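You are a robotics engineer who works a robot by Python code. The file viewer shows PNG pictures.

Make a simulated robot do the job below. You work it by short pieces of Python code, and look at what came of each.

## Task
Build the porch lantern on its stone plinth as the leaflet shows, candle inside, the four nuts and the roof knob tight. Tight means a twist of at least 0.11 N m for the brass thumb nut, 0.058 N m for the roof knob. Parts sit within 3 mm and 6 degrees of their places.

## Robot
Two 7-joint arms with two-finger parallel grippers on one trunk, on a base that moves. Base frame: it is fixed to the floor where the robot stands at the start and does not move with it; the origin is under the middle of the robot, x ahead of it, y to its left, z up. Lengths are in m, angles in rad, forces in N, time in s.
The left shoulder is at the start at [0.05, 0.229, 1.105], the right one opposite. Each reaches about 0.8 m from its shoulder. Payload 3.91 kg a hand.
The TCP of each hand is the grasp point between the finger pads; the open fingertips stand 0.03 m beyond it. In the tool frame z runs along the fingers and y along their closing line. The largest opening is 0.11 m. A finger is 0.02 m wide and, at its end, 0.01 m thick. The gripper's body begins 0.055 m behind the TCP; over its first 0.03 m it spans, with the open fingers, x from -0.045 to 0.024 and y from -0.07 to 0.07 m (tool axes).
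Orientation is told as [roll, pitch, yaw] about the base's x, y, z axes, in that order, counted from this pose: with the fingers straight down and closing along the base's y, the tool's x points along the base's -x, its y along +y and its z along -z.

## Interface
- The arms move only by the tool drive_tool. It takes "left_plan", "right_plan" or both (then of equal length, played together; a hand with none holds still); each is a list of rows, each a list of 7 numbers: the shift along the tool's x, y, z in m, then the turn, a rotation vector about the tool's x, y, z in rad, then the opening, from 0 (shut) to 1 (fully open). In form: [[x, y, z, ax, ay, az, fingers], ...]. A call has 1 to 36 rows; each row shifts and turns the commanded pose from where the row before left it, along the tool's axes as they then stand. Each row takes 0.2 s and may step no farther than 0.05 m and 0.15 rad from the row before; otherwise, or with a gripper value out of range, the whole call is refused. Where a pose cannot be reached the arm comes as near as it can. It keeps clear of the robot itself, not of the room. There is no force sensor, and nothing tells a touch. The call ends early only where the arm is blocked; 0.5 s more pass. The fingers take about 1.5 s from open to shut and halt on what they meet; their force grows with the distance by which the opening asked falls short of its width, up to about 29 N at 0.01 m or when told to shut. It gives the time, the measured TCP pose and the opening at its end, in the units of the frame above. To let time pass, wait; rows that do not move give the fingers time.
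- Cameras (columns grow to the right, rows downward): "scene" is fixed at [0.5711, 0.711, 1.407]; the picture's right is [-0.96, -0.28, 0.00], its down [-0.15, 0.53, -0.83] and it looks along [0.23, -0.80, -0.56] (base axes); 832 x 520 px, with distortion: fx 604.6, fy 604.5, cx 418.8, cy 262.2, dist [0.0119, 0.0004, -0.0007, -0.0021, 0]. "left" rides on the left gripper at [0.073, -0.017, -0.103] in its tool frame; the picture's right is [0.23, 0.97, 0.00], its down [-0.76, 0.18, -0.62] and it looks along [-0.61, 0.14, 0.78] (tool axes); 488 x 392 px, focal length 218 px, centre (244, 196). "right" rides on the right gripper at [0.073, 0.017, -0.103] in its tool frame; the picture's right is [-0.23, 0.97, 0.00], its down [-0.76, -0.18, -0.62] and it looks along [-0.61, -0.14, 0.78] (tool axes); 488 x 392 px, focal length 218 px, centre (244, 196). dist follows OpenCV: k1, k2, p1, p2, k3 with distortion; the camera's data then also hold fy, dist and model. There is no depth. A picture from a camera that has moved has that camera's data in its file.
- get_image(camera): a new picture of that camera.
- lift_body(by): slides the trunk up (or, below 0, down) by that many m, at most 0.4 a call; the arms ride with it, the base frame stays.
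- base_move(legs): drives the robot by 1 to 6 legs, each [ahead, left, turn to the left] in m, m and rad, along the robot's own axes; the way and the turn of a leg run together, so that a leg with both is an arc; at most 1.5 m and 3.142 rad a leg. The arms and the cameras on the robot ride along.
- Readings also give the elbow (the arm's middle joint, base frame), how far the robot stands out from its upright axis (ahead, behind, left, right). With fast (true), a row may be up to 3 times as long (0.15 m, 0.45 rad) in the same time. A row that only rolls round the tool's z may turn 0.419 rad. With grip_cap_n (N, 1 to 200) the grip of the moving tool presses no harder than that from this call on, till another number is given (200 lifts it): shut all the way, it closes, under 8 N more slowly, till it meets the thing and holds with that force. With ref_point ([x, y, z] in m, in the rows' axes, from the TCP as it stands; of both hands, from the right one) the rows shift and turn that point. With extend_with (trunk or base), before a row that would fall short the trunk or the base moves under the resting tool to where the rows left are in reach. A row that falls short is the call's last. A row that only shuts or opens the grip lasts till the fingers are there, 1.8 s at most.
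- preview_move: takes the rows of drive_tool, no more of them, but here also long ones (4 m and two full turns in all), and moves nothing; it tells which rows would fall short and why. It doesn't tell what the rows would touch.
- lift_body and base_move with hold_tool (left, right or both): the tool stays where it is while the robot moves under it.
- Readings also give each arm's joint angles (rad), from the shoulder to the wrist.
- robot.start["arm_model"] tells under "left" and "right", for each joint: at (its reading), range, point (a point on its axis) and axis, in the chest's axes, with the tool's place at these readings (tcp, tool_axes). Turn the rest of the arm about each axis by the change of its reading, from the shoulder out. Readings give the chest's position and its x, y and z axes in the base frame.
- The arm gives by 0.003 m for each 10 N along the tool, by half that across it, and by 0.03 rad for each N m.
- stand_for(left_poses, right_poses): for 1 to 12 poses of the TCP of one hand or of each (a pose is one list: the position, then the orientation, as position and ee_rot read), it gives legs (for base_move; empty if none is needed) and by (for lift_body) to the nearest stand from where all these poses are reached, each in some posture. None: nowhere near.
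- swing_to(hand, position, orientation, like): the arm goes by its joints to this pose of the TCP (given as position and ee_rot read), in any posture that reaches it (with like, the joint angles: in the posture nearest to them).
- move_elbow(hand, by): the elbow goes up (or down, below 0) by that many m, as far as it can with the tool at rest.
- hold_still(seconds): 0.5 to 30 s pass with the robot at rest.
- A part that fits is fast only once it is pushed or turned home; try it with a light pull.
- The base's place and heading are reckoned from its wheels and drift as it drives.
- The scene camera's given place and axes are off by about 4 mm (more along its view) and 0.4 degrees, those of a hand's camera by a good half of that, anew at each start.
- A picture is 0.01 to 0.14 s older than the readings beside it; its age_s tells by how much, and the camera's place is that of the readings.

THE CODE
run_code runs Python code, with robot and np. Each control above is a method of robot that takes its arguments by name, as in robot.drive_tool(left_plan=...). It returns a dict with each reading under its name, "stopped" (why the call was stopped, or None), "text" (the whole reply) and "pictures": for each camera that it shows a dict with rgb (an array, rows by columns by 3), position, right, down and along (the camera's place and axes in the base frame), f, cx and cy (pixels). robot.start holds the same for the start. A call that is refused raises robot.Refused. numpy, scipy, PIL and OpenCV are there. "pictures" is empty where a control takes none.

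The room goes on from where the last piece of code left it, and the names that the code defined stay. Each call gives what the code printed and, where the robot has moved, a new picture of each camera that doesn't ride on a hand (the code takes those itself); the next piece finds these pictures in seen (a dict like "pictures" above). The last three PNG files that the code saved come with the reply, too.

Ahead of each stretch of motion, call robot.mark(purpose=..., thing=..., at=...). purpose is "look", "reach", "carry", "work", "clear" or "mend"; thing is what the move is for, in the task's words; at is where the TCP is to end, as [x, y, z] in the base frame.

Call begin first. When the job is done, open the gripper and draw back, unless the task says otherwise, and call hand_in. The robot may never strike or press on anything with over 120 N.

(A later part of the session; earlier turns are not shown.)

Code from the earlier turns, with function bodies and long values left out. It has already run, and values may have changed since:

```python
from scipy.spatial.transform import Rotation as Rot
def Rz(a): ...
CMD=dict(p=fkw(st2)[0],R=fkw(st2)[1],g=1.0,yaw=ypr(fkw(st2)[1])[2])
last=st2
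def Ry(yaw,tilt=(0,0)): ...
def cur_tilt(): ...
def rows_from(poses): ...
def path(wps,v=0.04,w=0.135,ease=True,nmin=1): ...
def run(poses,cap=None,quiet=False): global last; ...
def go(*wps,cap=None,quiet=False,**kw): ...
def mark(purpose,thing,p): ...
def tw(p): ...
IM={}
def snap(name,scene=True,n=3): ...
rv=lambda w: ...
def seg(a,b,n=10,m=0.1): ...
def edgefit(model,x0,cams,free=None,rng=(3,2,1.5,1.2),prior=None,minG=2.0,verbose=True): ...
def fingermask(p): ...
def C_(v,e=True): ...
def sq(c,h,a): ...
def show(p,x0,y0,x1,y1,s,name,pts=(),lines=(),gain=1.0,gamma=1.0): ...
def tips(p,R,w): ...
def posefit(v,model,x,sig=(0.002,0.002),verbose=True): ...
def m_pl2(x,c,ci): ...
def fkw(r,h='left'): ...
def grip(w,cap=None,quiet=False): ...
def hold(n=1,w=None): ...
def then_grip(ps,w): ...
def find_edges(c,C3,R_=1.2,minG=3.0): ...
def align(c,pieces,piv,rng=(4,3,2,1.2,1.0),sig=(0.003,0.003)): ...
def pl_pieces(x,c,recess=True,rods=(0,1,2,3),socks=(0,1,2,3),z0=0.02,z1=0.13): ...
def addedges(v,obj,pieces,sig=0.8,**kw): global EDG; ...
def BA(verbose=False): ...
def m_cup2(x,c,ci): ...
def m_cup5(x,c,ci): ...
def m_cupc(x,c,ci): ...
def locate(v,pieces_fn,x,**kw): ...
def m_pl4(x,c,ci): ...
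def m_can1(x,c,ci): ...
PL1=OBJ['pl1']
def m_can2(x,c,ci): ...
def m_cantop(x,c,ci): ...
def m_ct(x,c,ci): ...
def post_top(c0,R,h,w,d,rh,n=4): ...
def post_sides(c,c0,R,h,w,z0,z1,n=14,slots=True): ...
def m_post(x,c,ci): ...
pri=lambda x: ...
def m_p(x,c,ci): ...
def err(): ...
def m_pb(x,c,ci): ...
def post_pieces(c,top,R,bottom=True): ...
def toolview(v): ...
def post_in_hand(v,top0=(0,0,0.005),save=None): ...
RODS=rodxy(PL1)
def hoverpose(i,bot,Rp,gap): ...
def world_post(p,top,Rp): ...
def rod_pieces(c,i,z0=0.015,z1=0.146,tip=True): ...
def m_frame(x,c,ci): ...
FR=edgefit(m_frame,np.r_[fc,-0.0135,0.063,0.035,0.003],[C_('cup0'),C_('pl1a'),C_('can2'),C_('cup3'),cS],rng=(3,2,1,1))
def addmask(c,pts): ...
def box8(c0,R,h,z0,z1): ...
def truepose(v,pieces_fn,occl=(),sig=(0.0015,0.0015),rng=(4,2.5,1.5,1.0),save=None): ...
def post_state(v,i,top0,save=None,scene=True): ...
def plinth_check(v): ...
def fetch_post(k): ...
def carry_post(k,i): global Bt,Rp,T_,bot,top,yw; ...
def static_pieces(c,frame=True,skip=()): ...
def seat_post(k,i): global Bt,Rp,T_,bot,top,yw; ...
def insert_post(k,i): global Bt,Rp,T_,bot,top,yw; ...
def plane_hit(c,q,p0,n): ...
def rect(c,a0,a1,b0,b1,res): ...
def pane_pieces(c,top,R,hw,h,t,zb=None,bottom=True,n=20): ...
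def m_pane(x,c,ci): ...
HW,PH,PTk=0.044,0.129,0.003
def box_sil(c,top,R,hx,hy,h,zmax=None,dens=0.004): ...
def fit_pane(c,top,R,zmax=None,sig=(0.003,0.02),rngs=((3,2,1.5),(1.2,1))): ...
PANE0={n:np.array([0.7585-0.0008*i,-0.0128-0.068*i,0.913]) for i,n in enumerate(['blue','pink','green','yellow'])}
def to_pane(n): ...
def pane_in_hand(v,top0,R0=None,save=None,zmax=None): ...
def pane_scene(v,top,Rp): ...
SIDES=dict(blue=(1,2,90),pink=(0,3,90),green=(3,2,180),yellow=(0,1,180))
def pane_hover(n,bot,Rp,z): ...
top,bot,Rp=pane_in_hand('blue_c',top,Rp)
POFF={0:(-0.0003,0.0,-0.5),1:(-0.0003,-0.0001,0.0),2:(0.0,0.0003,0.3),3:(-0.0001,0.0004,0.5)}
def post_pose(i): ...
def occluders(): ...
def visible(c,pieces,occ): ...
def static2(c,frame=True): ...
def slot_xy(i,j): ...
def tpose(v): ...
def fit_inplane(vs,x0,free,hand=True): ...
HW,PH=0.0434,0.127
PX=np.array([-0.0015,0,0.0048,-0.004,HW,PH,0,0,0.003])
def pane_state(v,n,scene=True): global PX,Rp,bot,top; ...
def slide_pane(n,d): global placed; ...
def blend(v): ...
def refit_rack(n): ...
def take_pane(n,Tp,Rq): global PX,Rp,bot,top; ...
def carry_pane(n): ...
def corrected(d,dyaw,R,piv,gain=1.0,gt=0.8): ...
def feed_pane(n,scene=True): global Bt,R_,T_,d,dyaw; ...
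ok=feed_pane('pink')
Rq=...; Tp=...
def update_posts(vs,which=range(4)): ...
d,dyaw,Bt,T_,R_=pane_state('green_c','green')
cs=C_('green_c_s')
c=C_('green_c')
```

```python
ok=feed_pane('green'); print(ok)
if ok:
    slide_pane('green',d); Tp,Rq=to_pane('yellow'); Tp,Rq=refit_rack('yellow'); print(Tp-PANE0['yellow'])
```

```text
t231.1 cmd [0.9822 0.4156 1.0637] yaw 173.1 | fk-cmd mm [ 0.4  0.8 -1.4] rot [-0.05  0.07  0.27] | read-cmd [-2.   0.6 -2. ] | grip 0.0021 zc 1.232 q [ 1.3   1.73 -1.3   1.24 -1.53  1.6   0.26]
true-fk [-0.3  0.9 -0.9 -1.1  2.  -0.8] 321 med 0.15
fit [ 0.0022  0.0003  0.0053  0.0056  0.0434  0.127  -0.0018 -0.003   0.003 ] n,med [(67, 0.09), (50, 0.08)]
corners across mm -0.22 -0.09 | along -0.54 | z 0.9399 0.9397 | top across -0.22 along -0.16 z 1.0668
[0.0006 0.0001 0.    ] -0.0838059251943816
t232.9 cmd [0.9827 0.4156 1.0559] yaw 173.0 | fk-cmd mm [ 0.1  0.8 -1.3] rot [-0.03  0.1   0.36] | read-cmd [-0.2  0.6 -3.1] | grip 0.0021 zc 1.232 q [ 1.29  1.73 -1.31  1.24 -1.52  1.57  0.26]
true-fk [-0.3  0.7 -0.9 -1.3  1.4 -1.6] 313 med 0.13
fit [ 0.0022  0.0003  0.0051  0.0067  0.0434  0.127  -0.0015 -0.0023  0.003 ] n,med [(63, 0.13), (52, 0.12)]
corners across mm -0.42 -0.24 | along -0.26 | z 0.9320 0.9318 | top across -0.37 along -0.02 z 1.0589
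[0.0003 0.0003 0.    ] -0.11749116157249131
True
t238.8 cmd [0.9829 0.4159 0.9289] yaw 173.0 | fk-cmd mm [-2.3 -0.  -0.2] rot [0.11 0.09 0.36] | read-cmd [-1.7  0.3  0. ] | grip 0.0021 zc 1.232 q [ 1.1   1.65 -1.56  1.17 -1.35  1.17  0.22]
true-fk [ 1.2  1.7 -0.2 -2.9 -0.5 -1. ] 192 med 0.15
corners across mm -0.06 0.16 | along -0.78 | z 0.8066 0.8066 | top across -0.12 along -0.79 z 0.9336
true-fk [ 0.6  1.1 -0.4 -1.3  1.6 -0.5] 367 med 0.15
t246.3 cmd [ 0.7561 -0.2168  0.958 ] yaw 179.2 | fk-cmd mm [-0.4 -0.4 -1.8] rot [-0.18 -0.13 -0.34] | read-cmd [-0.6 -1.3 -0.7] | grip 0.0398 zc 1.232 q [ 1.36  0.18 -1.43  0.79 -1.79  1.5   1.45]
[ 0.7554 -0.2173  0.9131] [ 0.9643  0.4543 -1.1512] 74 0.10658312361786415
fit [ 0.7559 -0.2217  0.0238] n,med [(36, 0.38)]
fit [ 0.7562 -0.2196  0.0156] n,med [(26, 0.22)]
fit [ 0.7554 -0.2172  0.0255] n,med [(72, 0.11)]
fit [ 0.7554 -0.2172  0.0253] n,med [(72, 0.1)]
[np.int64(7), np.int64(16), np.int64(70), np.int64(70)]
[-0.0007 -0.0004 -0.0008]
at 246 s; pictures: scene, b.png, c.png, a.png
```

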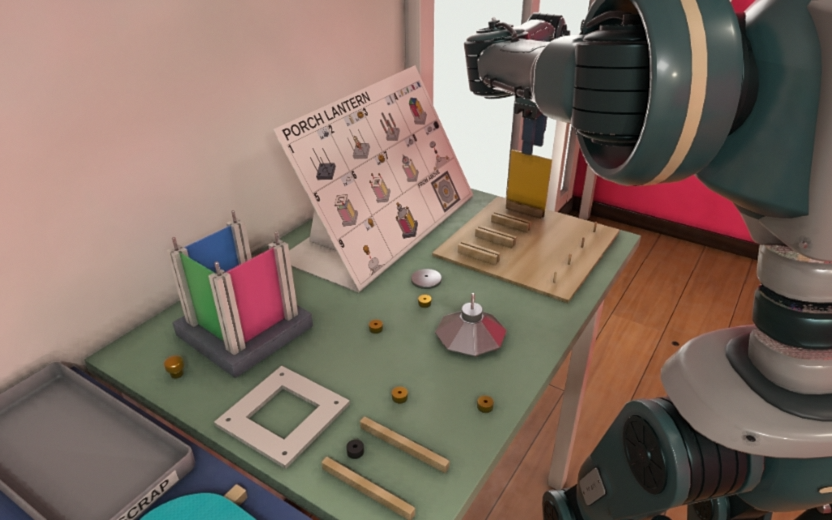

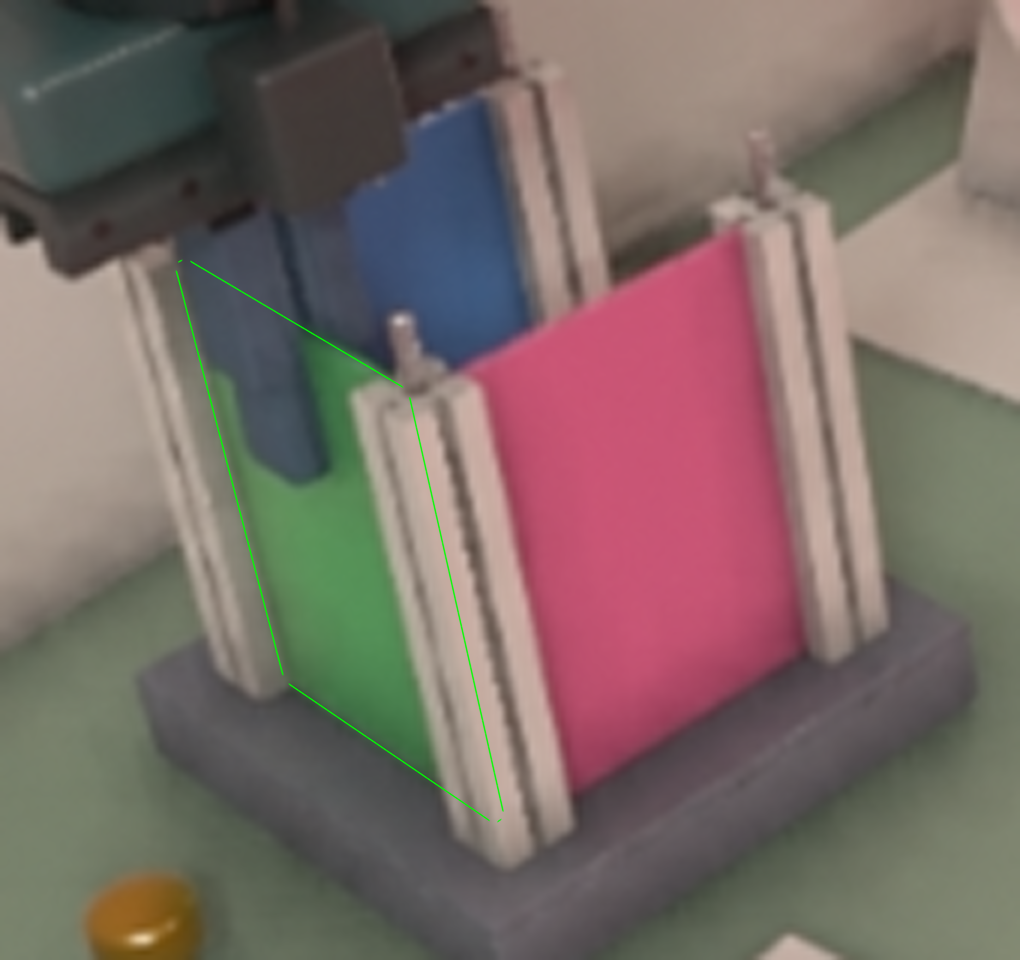

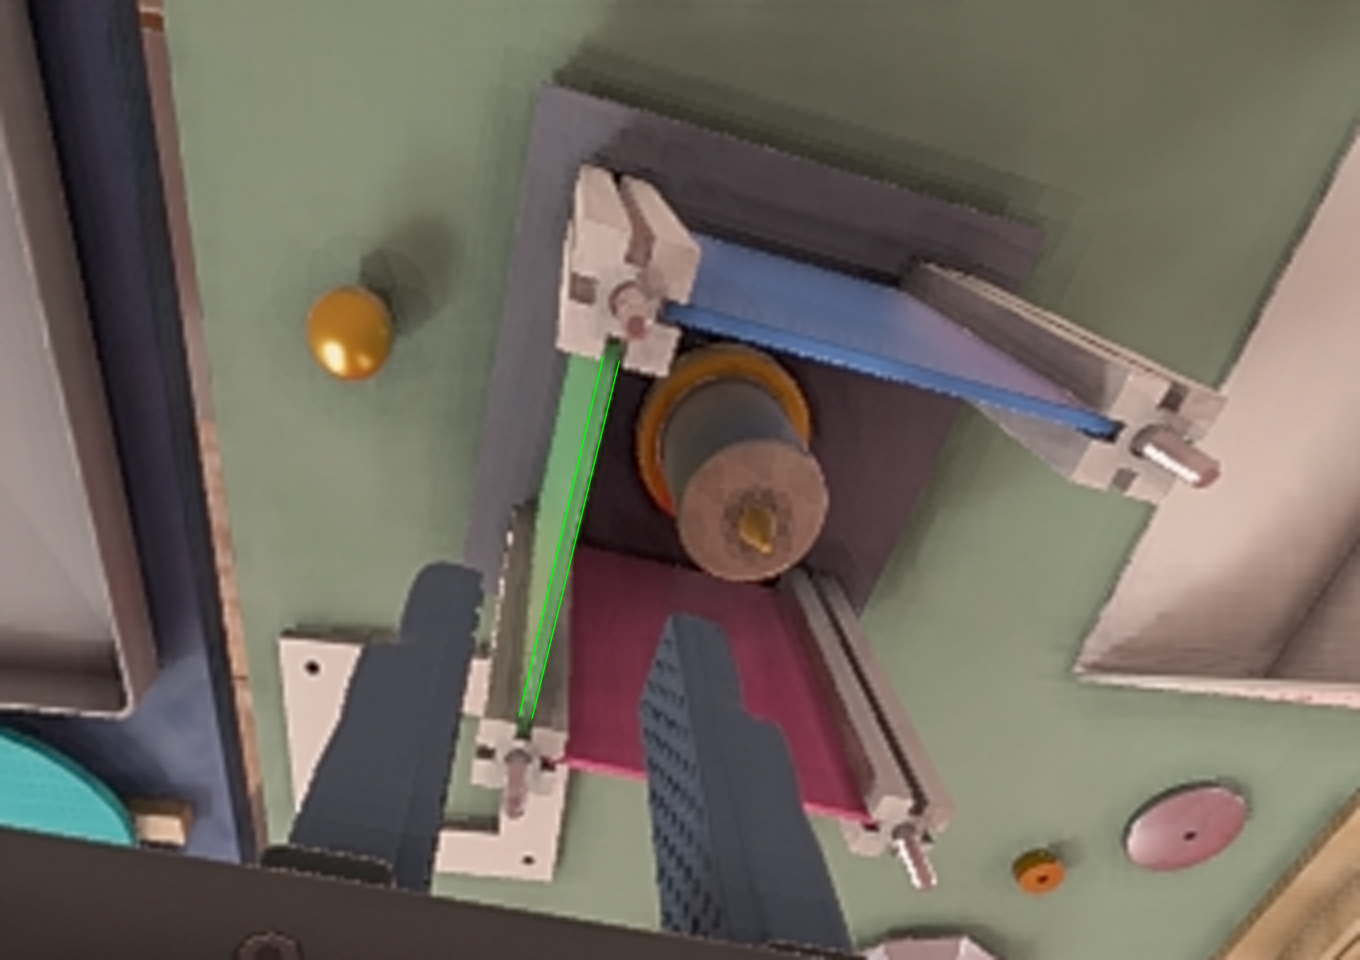

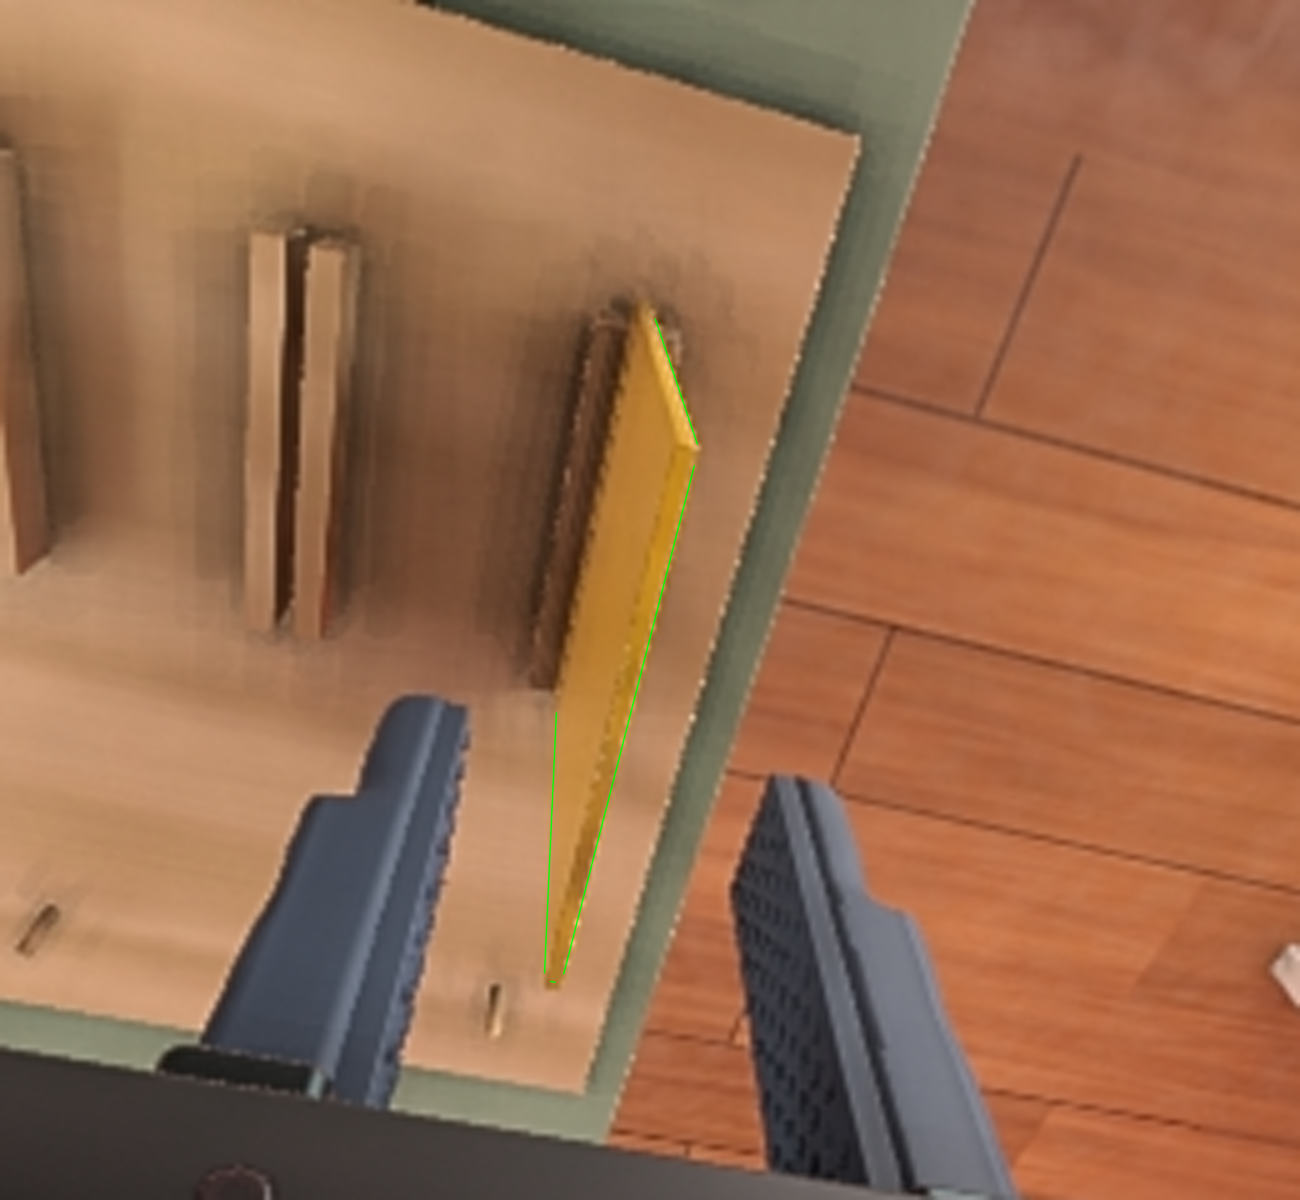

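```python
update_posts(['green_g'])
take_pane('yellow',Tp,Rq); carry_pane('yellow')
d,dyaw,Bt,T_,R_=pane_state('yellow_c','yellow'); print(d,dyaw)
cs=C_('yellow_c_s'); show(cs,160,110,340,310,5,'b.png',lines=box_sil(cs,T_,R_,HW,PTk/2,PH),gamma=0.8)
c=C_('yellow_c'); show(c,100,0,360,220,5,'c.png',lines=box_sil(c,T_,R_,HW,PTk/2,PH)+static2(c),gamma=0.8)
```

```text
post 0 [-0.26  0.06 -0.96]
post 1 [-0.37 -0.14 -0.09]
post 2 [-0.17  0.36 -0.29]
post 3 [0.04 0.1  0.64]
t248.9 cmd [ 0.7559 -0.2142  0.91  ] yaw 179.2 | fk-cmd mm [-1.7  0.8 -1.8] rot [-0.24  0.04  0.09] | read-cmd [-1.1  0.4 -1.2] | grip 0.0024 zc 1.232 q [ 1.29  0.16 -1.45  0.73 -1.81  1.41  1.43]
28 every row is in reach
t254.8 cmd [0.9679 0.3179 1.0855] yaw 173.1 | fk-cmd mm [-2.3 -0.2 -2.9] rot [-0.14 -0.01  0.17] | read-cmd [-1.1  0.2 -2.5] | grip 0.0024 zc 1.232 q [ 1.33  1.63 -1.21  1.42 -1.57  1.69  0.54]
true-fk [ 1.9  1.8  0.5 -1.4 -0.   0.7] 364 med 0.15
fit [-0.0003  0.0001  0.0044 -0.      0.0434  0.127  -0.0004 -0.0071  0.003 ] n,med [(86, 0.09), (56, 0.13)]
corners across mm 1.27 1.07 | along -0.43 | z 0.9605 0.9605 | top across 1.61 along -0.52 z 1.0875
[ 0.0003 -0.0012  0.    ] 0.12788019466372066
at 255 s; pictures: scene, b.png, c.png
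```

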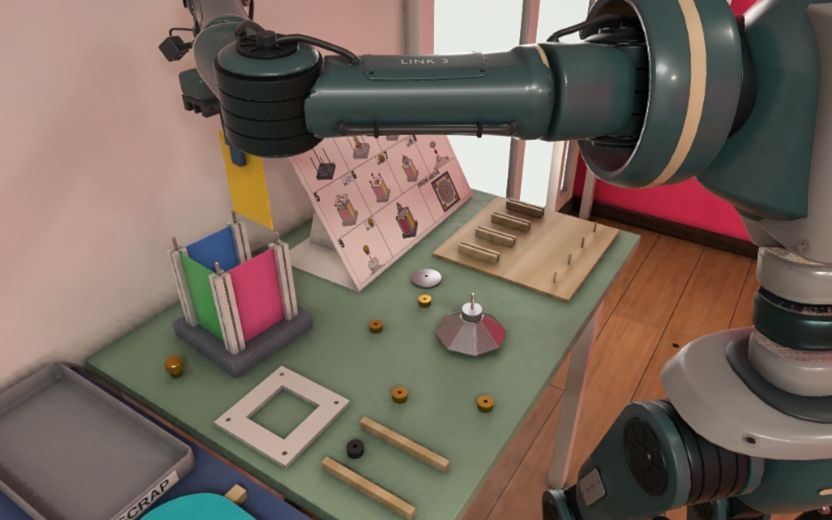

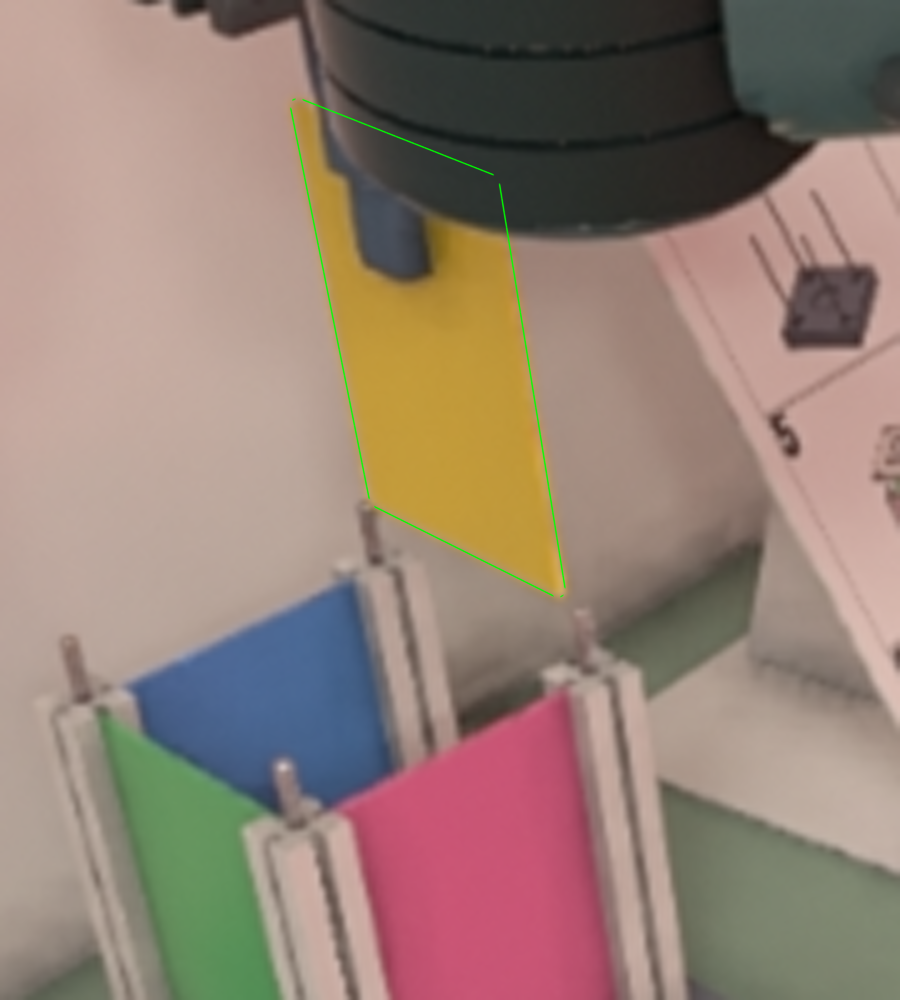

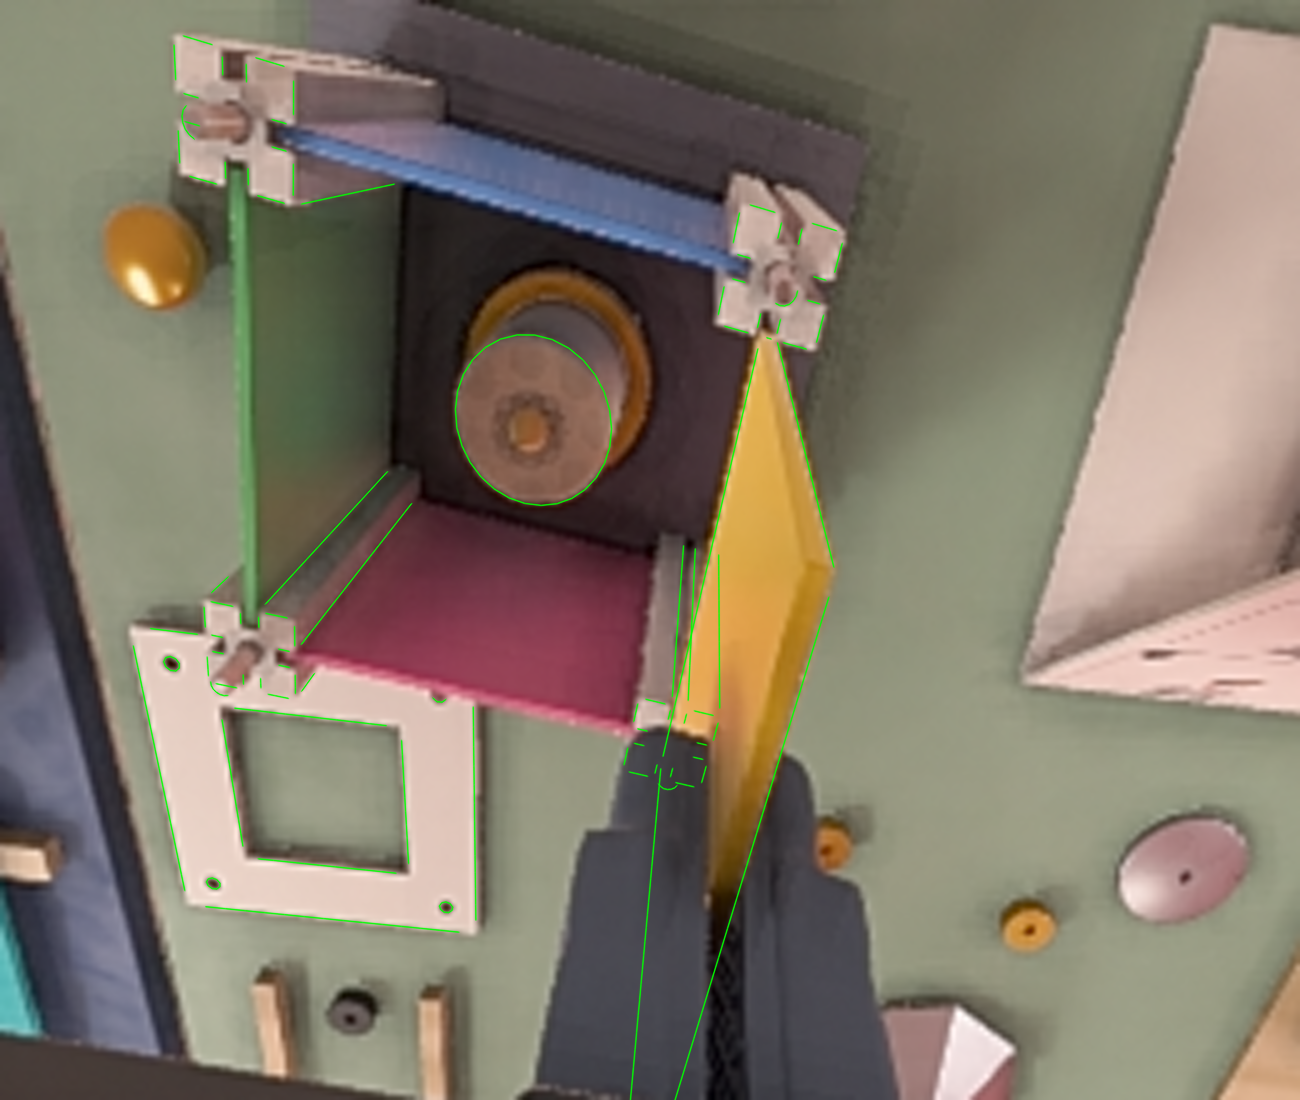

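```python
ok=feed_pane('yellow'); print(ok)
if ok: slide_pane('yellow',d)
c=C_('p3d'); show(c,255,55,370,160,12,'a.png',lines=m_frame(FR,c,0)); print(FR)
```

```text
t256.9 cmd [0.9682 0.3163 1.0655] yaw 173.2 | fk-cmd mm [-2.7 -0.3 -3.4] rot [-0.27  0.07  0.04] | read-cmd [-1.1 -0.3 -2.7] | grip 0.0024 zc 1.232 q [ 1.3   1.63 -1.24  1.43 -1.56  1.62  0.54]
true-fk [ 2.2  2.1  1.1 -2.4 -1.1  1.4] 346 med 0.13
fit [-0.0001  0.0002  0.0044  0.0029  0.0434  0.127  -0.0022 -0.0062  0.003 ] n,med [(84, 0.1), (56, 0.12)]
corners across mm -0.03 -0.15 | along 0.08 | z 0.9406 0.9408 | top across 0.17 along -0.30 z 1.0677
[-0.0001  0.0001  0.    ] 0.07500631112816071
t258.6 cmd [0.9681 0.3164 1.0568] yaw 173.2 | fk-cmd mm [-1.7  0.4 -2.3] rot [-0.36 -0.04  0.11] | read-cmd [-0.8  1.1 -1. ] | grip 0.0024 zc 1.232 q [ 1.28  1.63 -1.25  1.43 -1.56  1.6   0.54]
true-fk [ 1.7  1.6  0.5 -1.5  1.  -0.9] 335 med 0.12
fit [ 0.0001  0.0002  0.0042  0.0038  0.0434  0.127  -0.0023 -0.0073  0.003 ] n,med [(81, 0.12), (54, 0.13)]
corners across mm 0.24 -0.01 | along 0.35 | z 0.9320 0.9323 | top across 0.46 along -0.14 z 1.0592
[-0.0004 -0.0001  0.    ] 0.15873214475720132
True
t264.5 cmd [0.9679 0.3163 0.9298] yaw 173.2 | fk-cmd mm [-1.   1.4 -0.5] rot [-0.3   0.04  0.06] | read-cmd [-0.1  0.2  0.6] | grip 0.0024 zc 1.232 q [ 1.07  1.56 -1.43  1.35 -1.49  1.22  0.52]
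true-fk [ 1.4  0.3  0.9 -3.2  1.  -0.3] 111 med 0.16
corners across mm -0.12 -0.40 | along 0.46 | z 0.8072 0.8075 | top across 0.20 along 0.12 z 0.9343
true-fk [ 1.1  2.3  0.2 -3.1  1.1  0.7] 328 med 0.13
[ 0.8046  0.4634  0.7855 -0.0122  0.063   0.0346  0.0029]
at 268 s; pictures: scene, b.png, c.png, a.png
```

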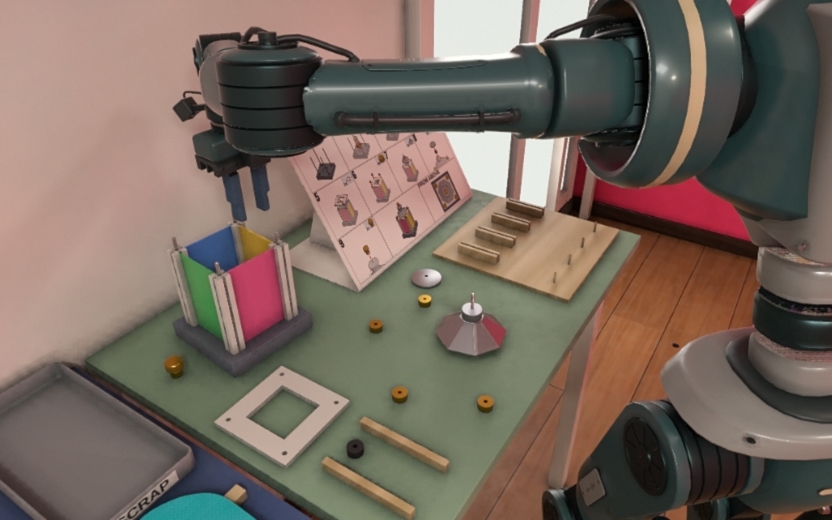

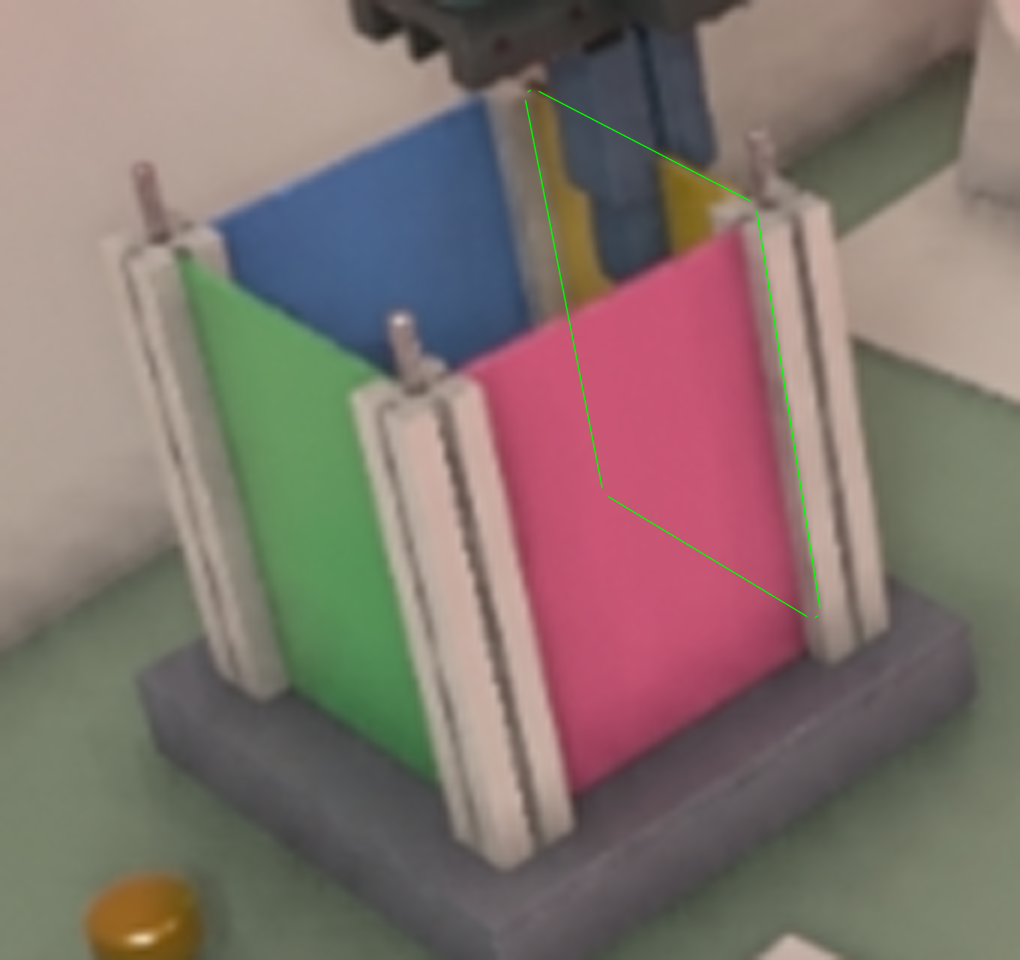

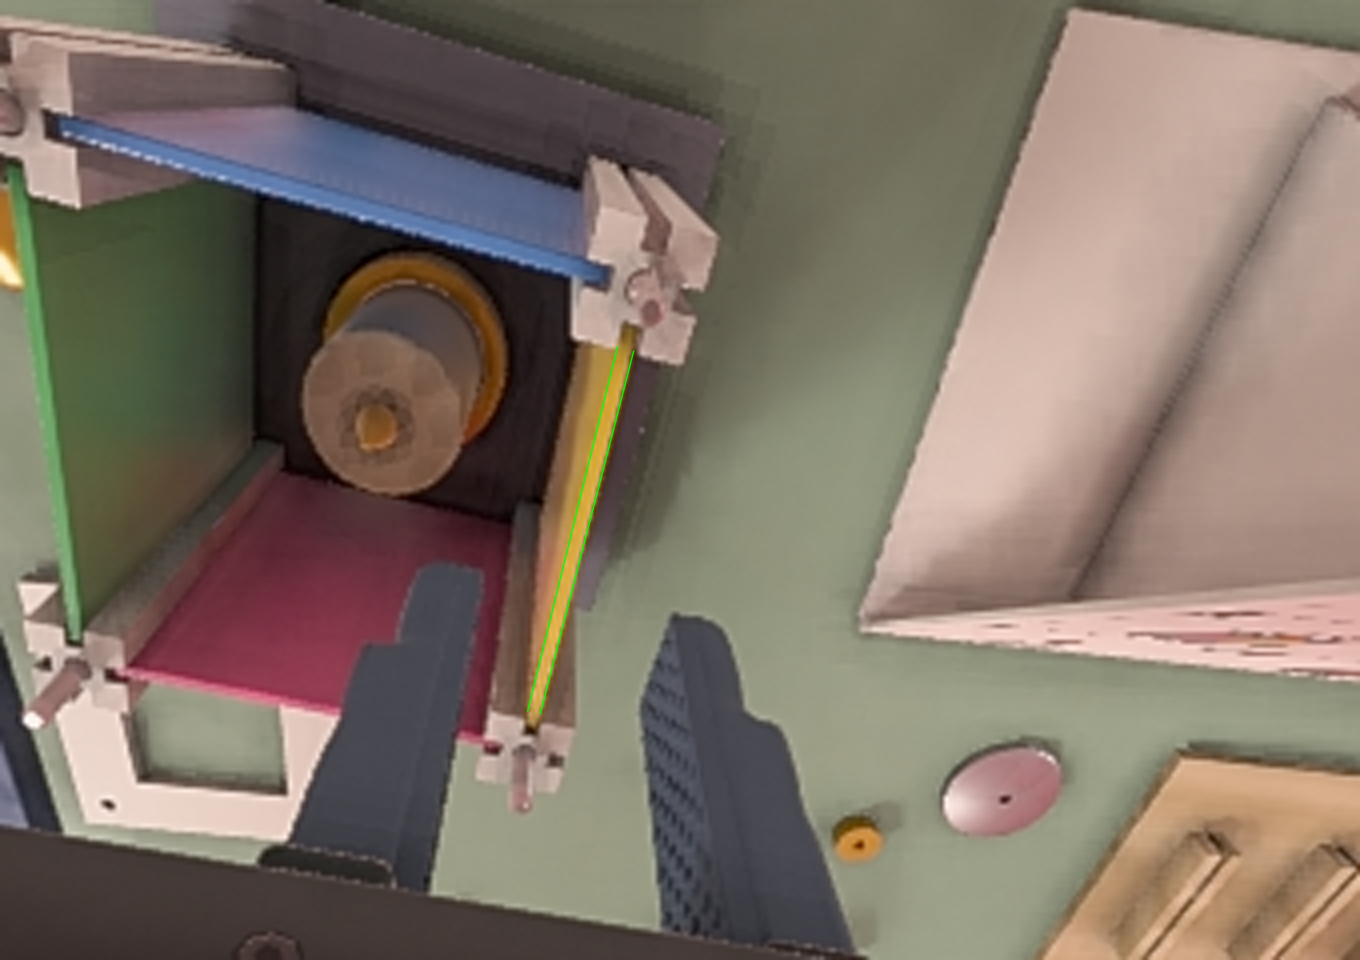

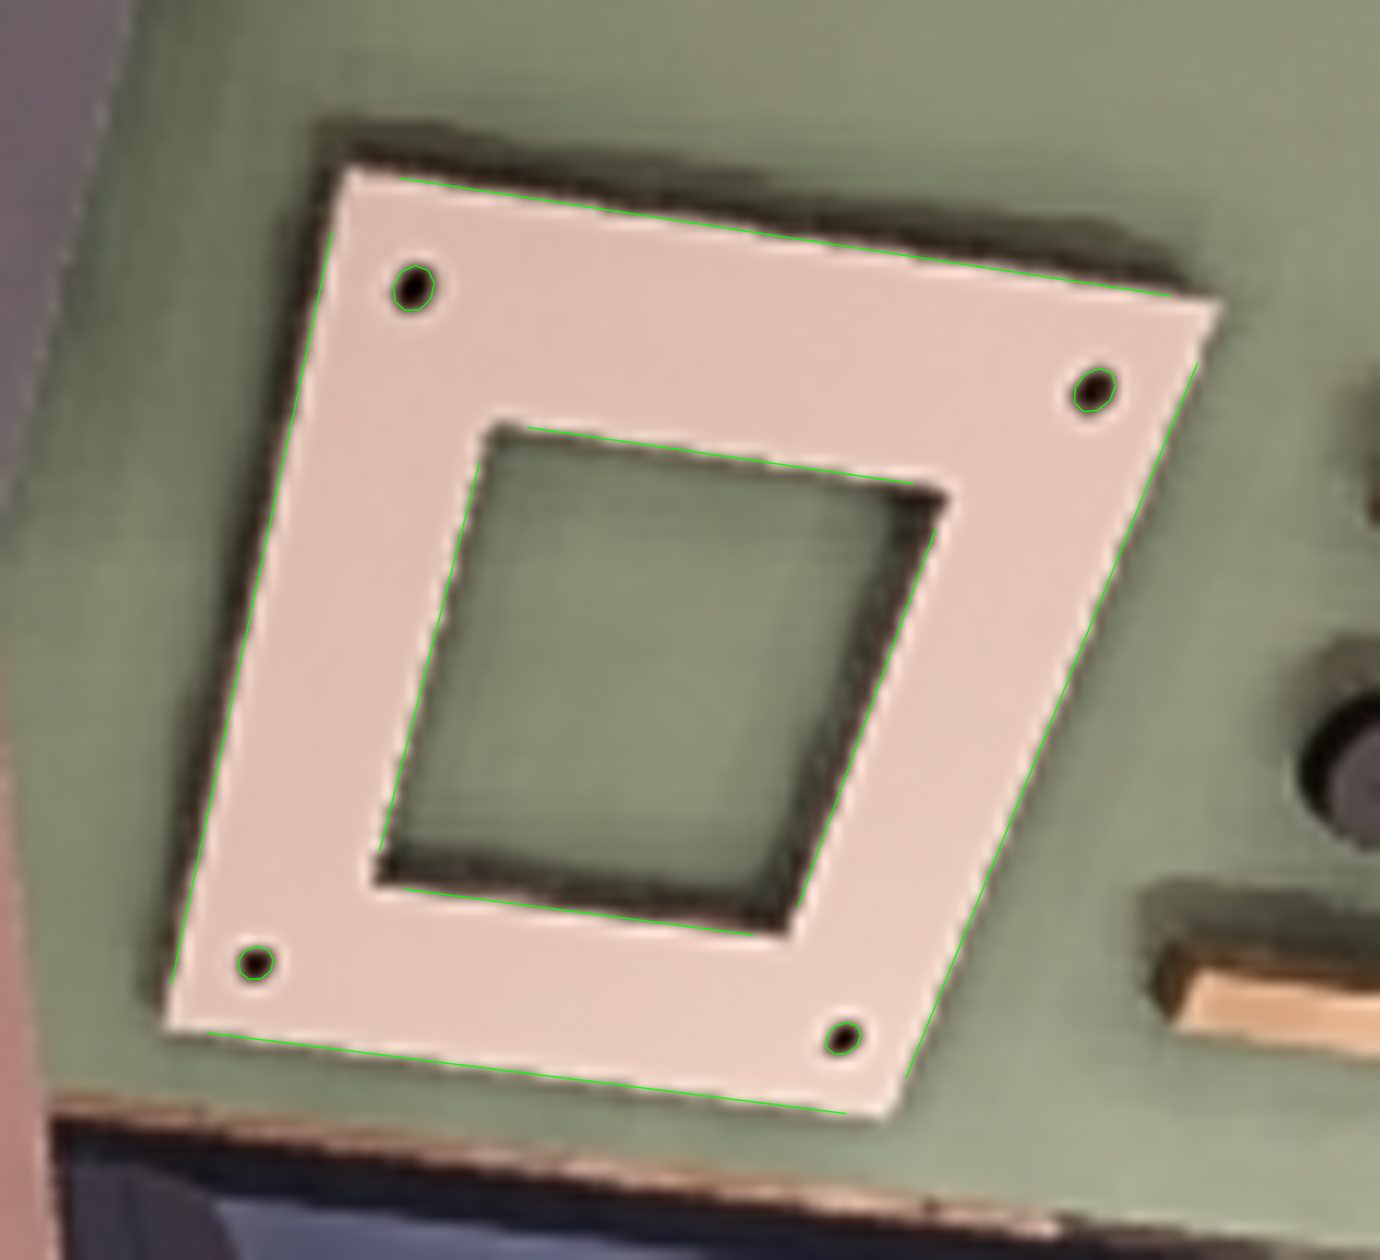

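```python
FY=np.degrees(FR[3]); FB=FR[:3]+Rz(FR[3])@[-0.049,0,0]; print(FB,FY)
mark('reach','top frame',[FB[0],FB[1],0.81])
wps=[dict(p=(0.88,0.36,1.015),v=0.03),dict(p=(0.79,0.43,0.96),yaw=105,g=0.046),dict(p=(FB[0],FB[1],0.88),yaw=90+FY,v=0.03),dict(p=(FB[0],FB[1],0.832),v=0.014)]
ps=path(wps); t=robot.preview_move(left_plan=rows_from(ps))['text']; print(len(ps),t); assert 'every' in t
run(ps); snap('fr_a')
tp,tR=truepose('fr_a',lambda c:m_frame(FR,c,0),rng=(6,4,2,1.2,1),sig=(0.0015,0.001)); print(tp-CMD['p'])
c=C_('fr_a'); show(c,0,0,488,260,3,'a.png',lines=m_frame(FR,c,0))
def m_fb(x,c,ci): s=sq([FR[0],FR[1],x[0]],FR[4],FR[3]); return [seg(s[2],s[3],20)]
edgefit(m_fb,[0.779],[c],rng=(2,1.5))
```

```text
[0.7556 0.464  0.7855] -0.700697677000674
24 every row is in reach
t272.6 cmd [0.7556 0.464  0.832 ] yaw 89.3 | fk-cmd mm [-0.2 -0.9 -1.8] rot [-0.26 -0.26  0.19] | read-cmd [ 0.1  0.8 -1.6] | grip 0.0458 zc 1.23 q [ 1.24  2.07 -2.2   1.9  -1.74  0.64 -0.86]
true-fk [-0.7  1.4 -0.2  0.  -0.2  0.7] 111 med 0.14
[-0.0009  0.0005 -0.0021]
fit [0.7835] n,med [(17, 0.21)]
at 273 s; pictures: scene, a.png
```

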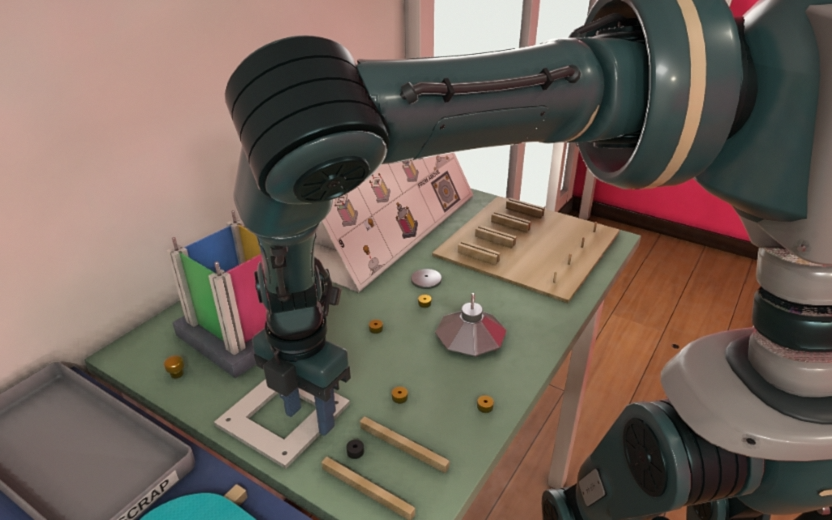

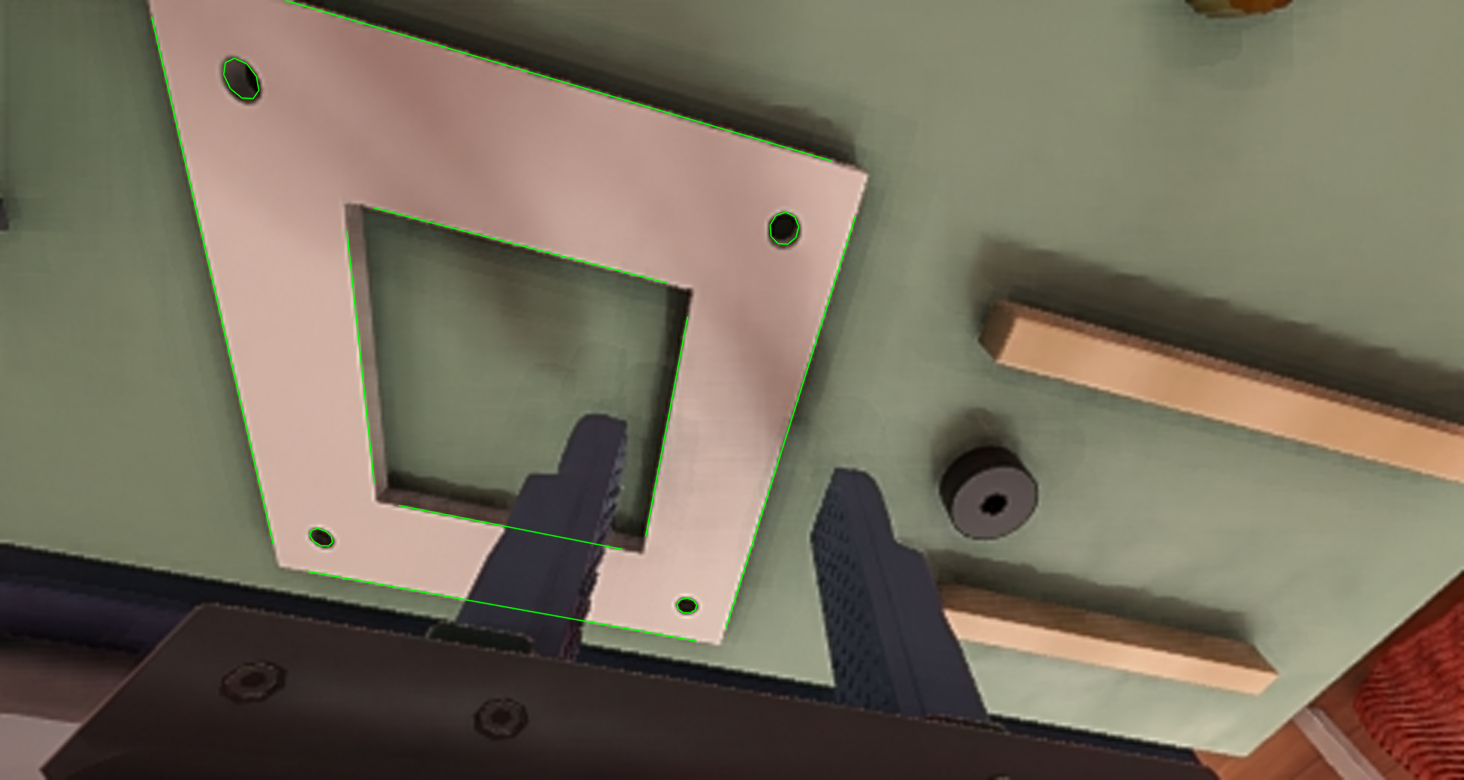

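```python
def m_fi(x,c,ci): s=sq([FR[0],FR[1],x[0]],0.035,FR[3]); return [seg(s[3],s[4],20,.15),seg(s[0],s[1],20,.15)]
zb=edgefit(m_fi,[0.7795],[c],rng=(2,1.5))[0]; FT_=FR[2]-zb; print('thickness',FT_)
off=tp-CMD['p']
go(dict(p=np.array([FB[0],FB[1],zb+0.031])-off*0.8,g=0.040,v=0.004))
snap('fr_b',False); tp,tR=truepose('fr_b',lambda c:m_frame(FR,c,0),rng=(6,4,2,1.2,1),sig=(0.0015,0.001)); print('tips above table',tp[2]-0.03-zb,tp-FB)
c=C_('fr_b'); show(c,0,0,488,260,3,'a.png',lines=m_frame(FR,c,0))
```

```text
fit [0.7776] n,med [(26, 0.14)]
thickness 0.007876114887725882
t274.6 cmd [0.7563 0.4636 0.8103] yaw 89.3 | fk-cmd mm [-1.9 -0.8 -1.1] rot [-0.03  0.02  0.24] | read-cmd [-0.6  0.  -0.5] | grip 0.0407 zc 1.23 q [ 1.25  2.   -2.28  1.84 -1.75  0.58 -0.83]
true-fk [ 1.   0.4  0.7 -1.4 -0.3 -0.4] 92 med 0.10
tips above table 0.002179791828326283 [-0.0002 -0.0008  0.0243]
at 275 s; pictures: scene, a.png
```

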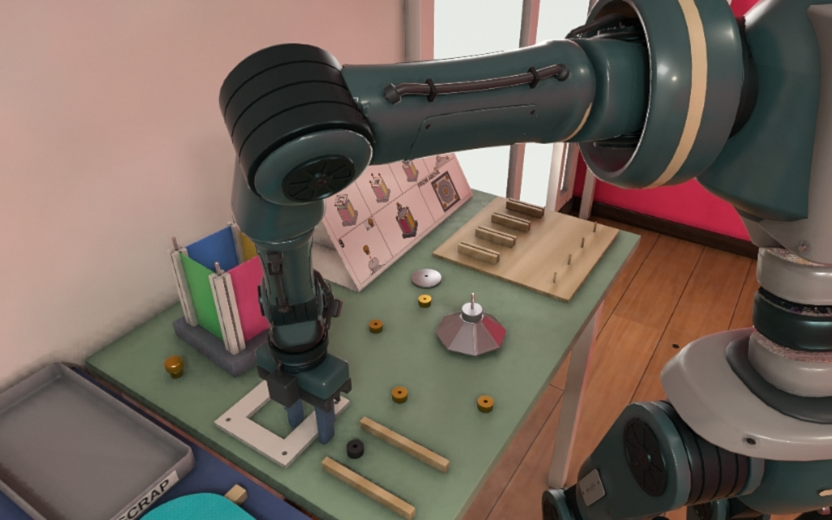

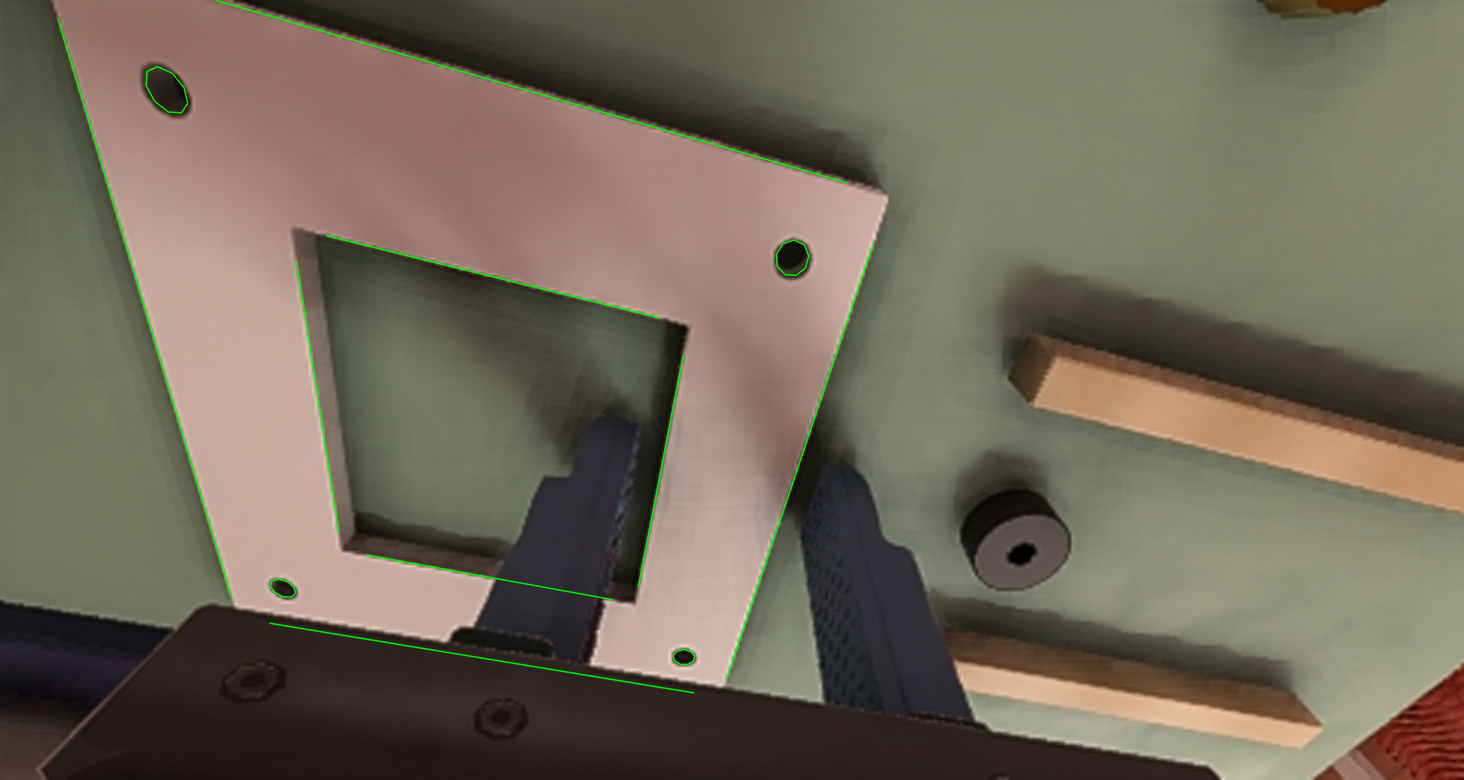

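```python
run(then_grip(path([dict(dp=(0,0.0004,-0.0008),g=0.034)],v=0.002),0.01))
mark('carry','top frame',PL1[:3]+[-0.049,0.006,0.162])
go(dict(dp=(0,0,0.025),v=0.006))
snap('fr_c')
FL_=np.array([0,0,0,0,0.063,0.0348,0.003])
def frame_in_hand(v,T,R,rng=(6,4,2.5,1.2,1)):
    c=toolview(v); c['mask']=fingermask(IM[v])
    for rg in(rng,(1.2,1)):
        e,X,E,N,med=align(c,[k@R.T+T for k in m_frame(FL_,c,0)],T,rng=rg,sig=(0.005,0.05)); T=T+e[:3]; R=rv(e[3:])@R
    print('frame in hand',np.round(T*1000,1),np.round(np.degrees(Rot.from_matrix(R).as_rotvec()),2),len(X),'%.2f'%med)
    show(c,0,0,488,260,3,'a.png',lines=[k@R.T+T for k in m_frame(FL_,c,0)]); return T,R
Tf,Rf=frame_in_hand('fr_c',np.array([0,-0.049,-0.024]),np.eye(3))
```

```text
t275.6 cmd [0.7563 0.464  0.8095] yaw 89.3 | fk-cmd mm [-2.7 -0.8 -0.4] rot [0.02 0.13 0.22] | read-cmd [-1.1 -0.5  0.7] | grip 0.0274 zc 1.23 q [ 1.25  2.   -2.28  1.84 -1.75  0.58 -0.83]
t277.1 cmd [0.7563 0.464  0.8345] yaw 89.3 | fk-cmd mm [-0.6  1.2 -3. ] rot [-0.05  0.01  0.34] | read-cmd [ 0.6 -0.2 -3.3] | grip 0.0274 zc 1.23 q [ 1.25  2.08 -2.2   1.9  -1.74  0.66 -0.87]
frame in hand [  0.4 -48.7 -24.3] [-0.13 -0.09 -0.03] 91 0.14
at 277 s; pictures: scene, a.png
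```

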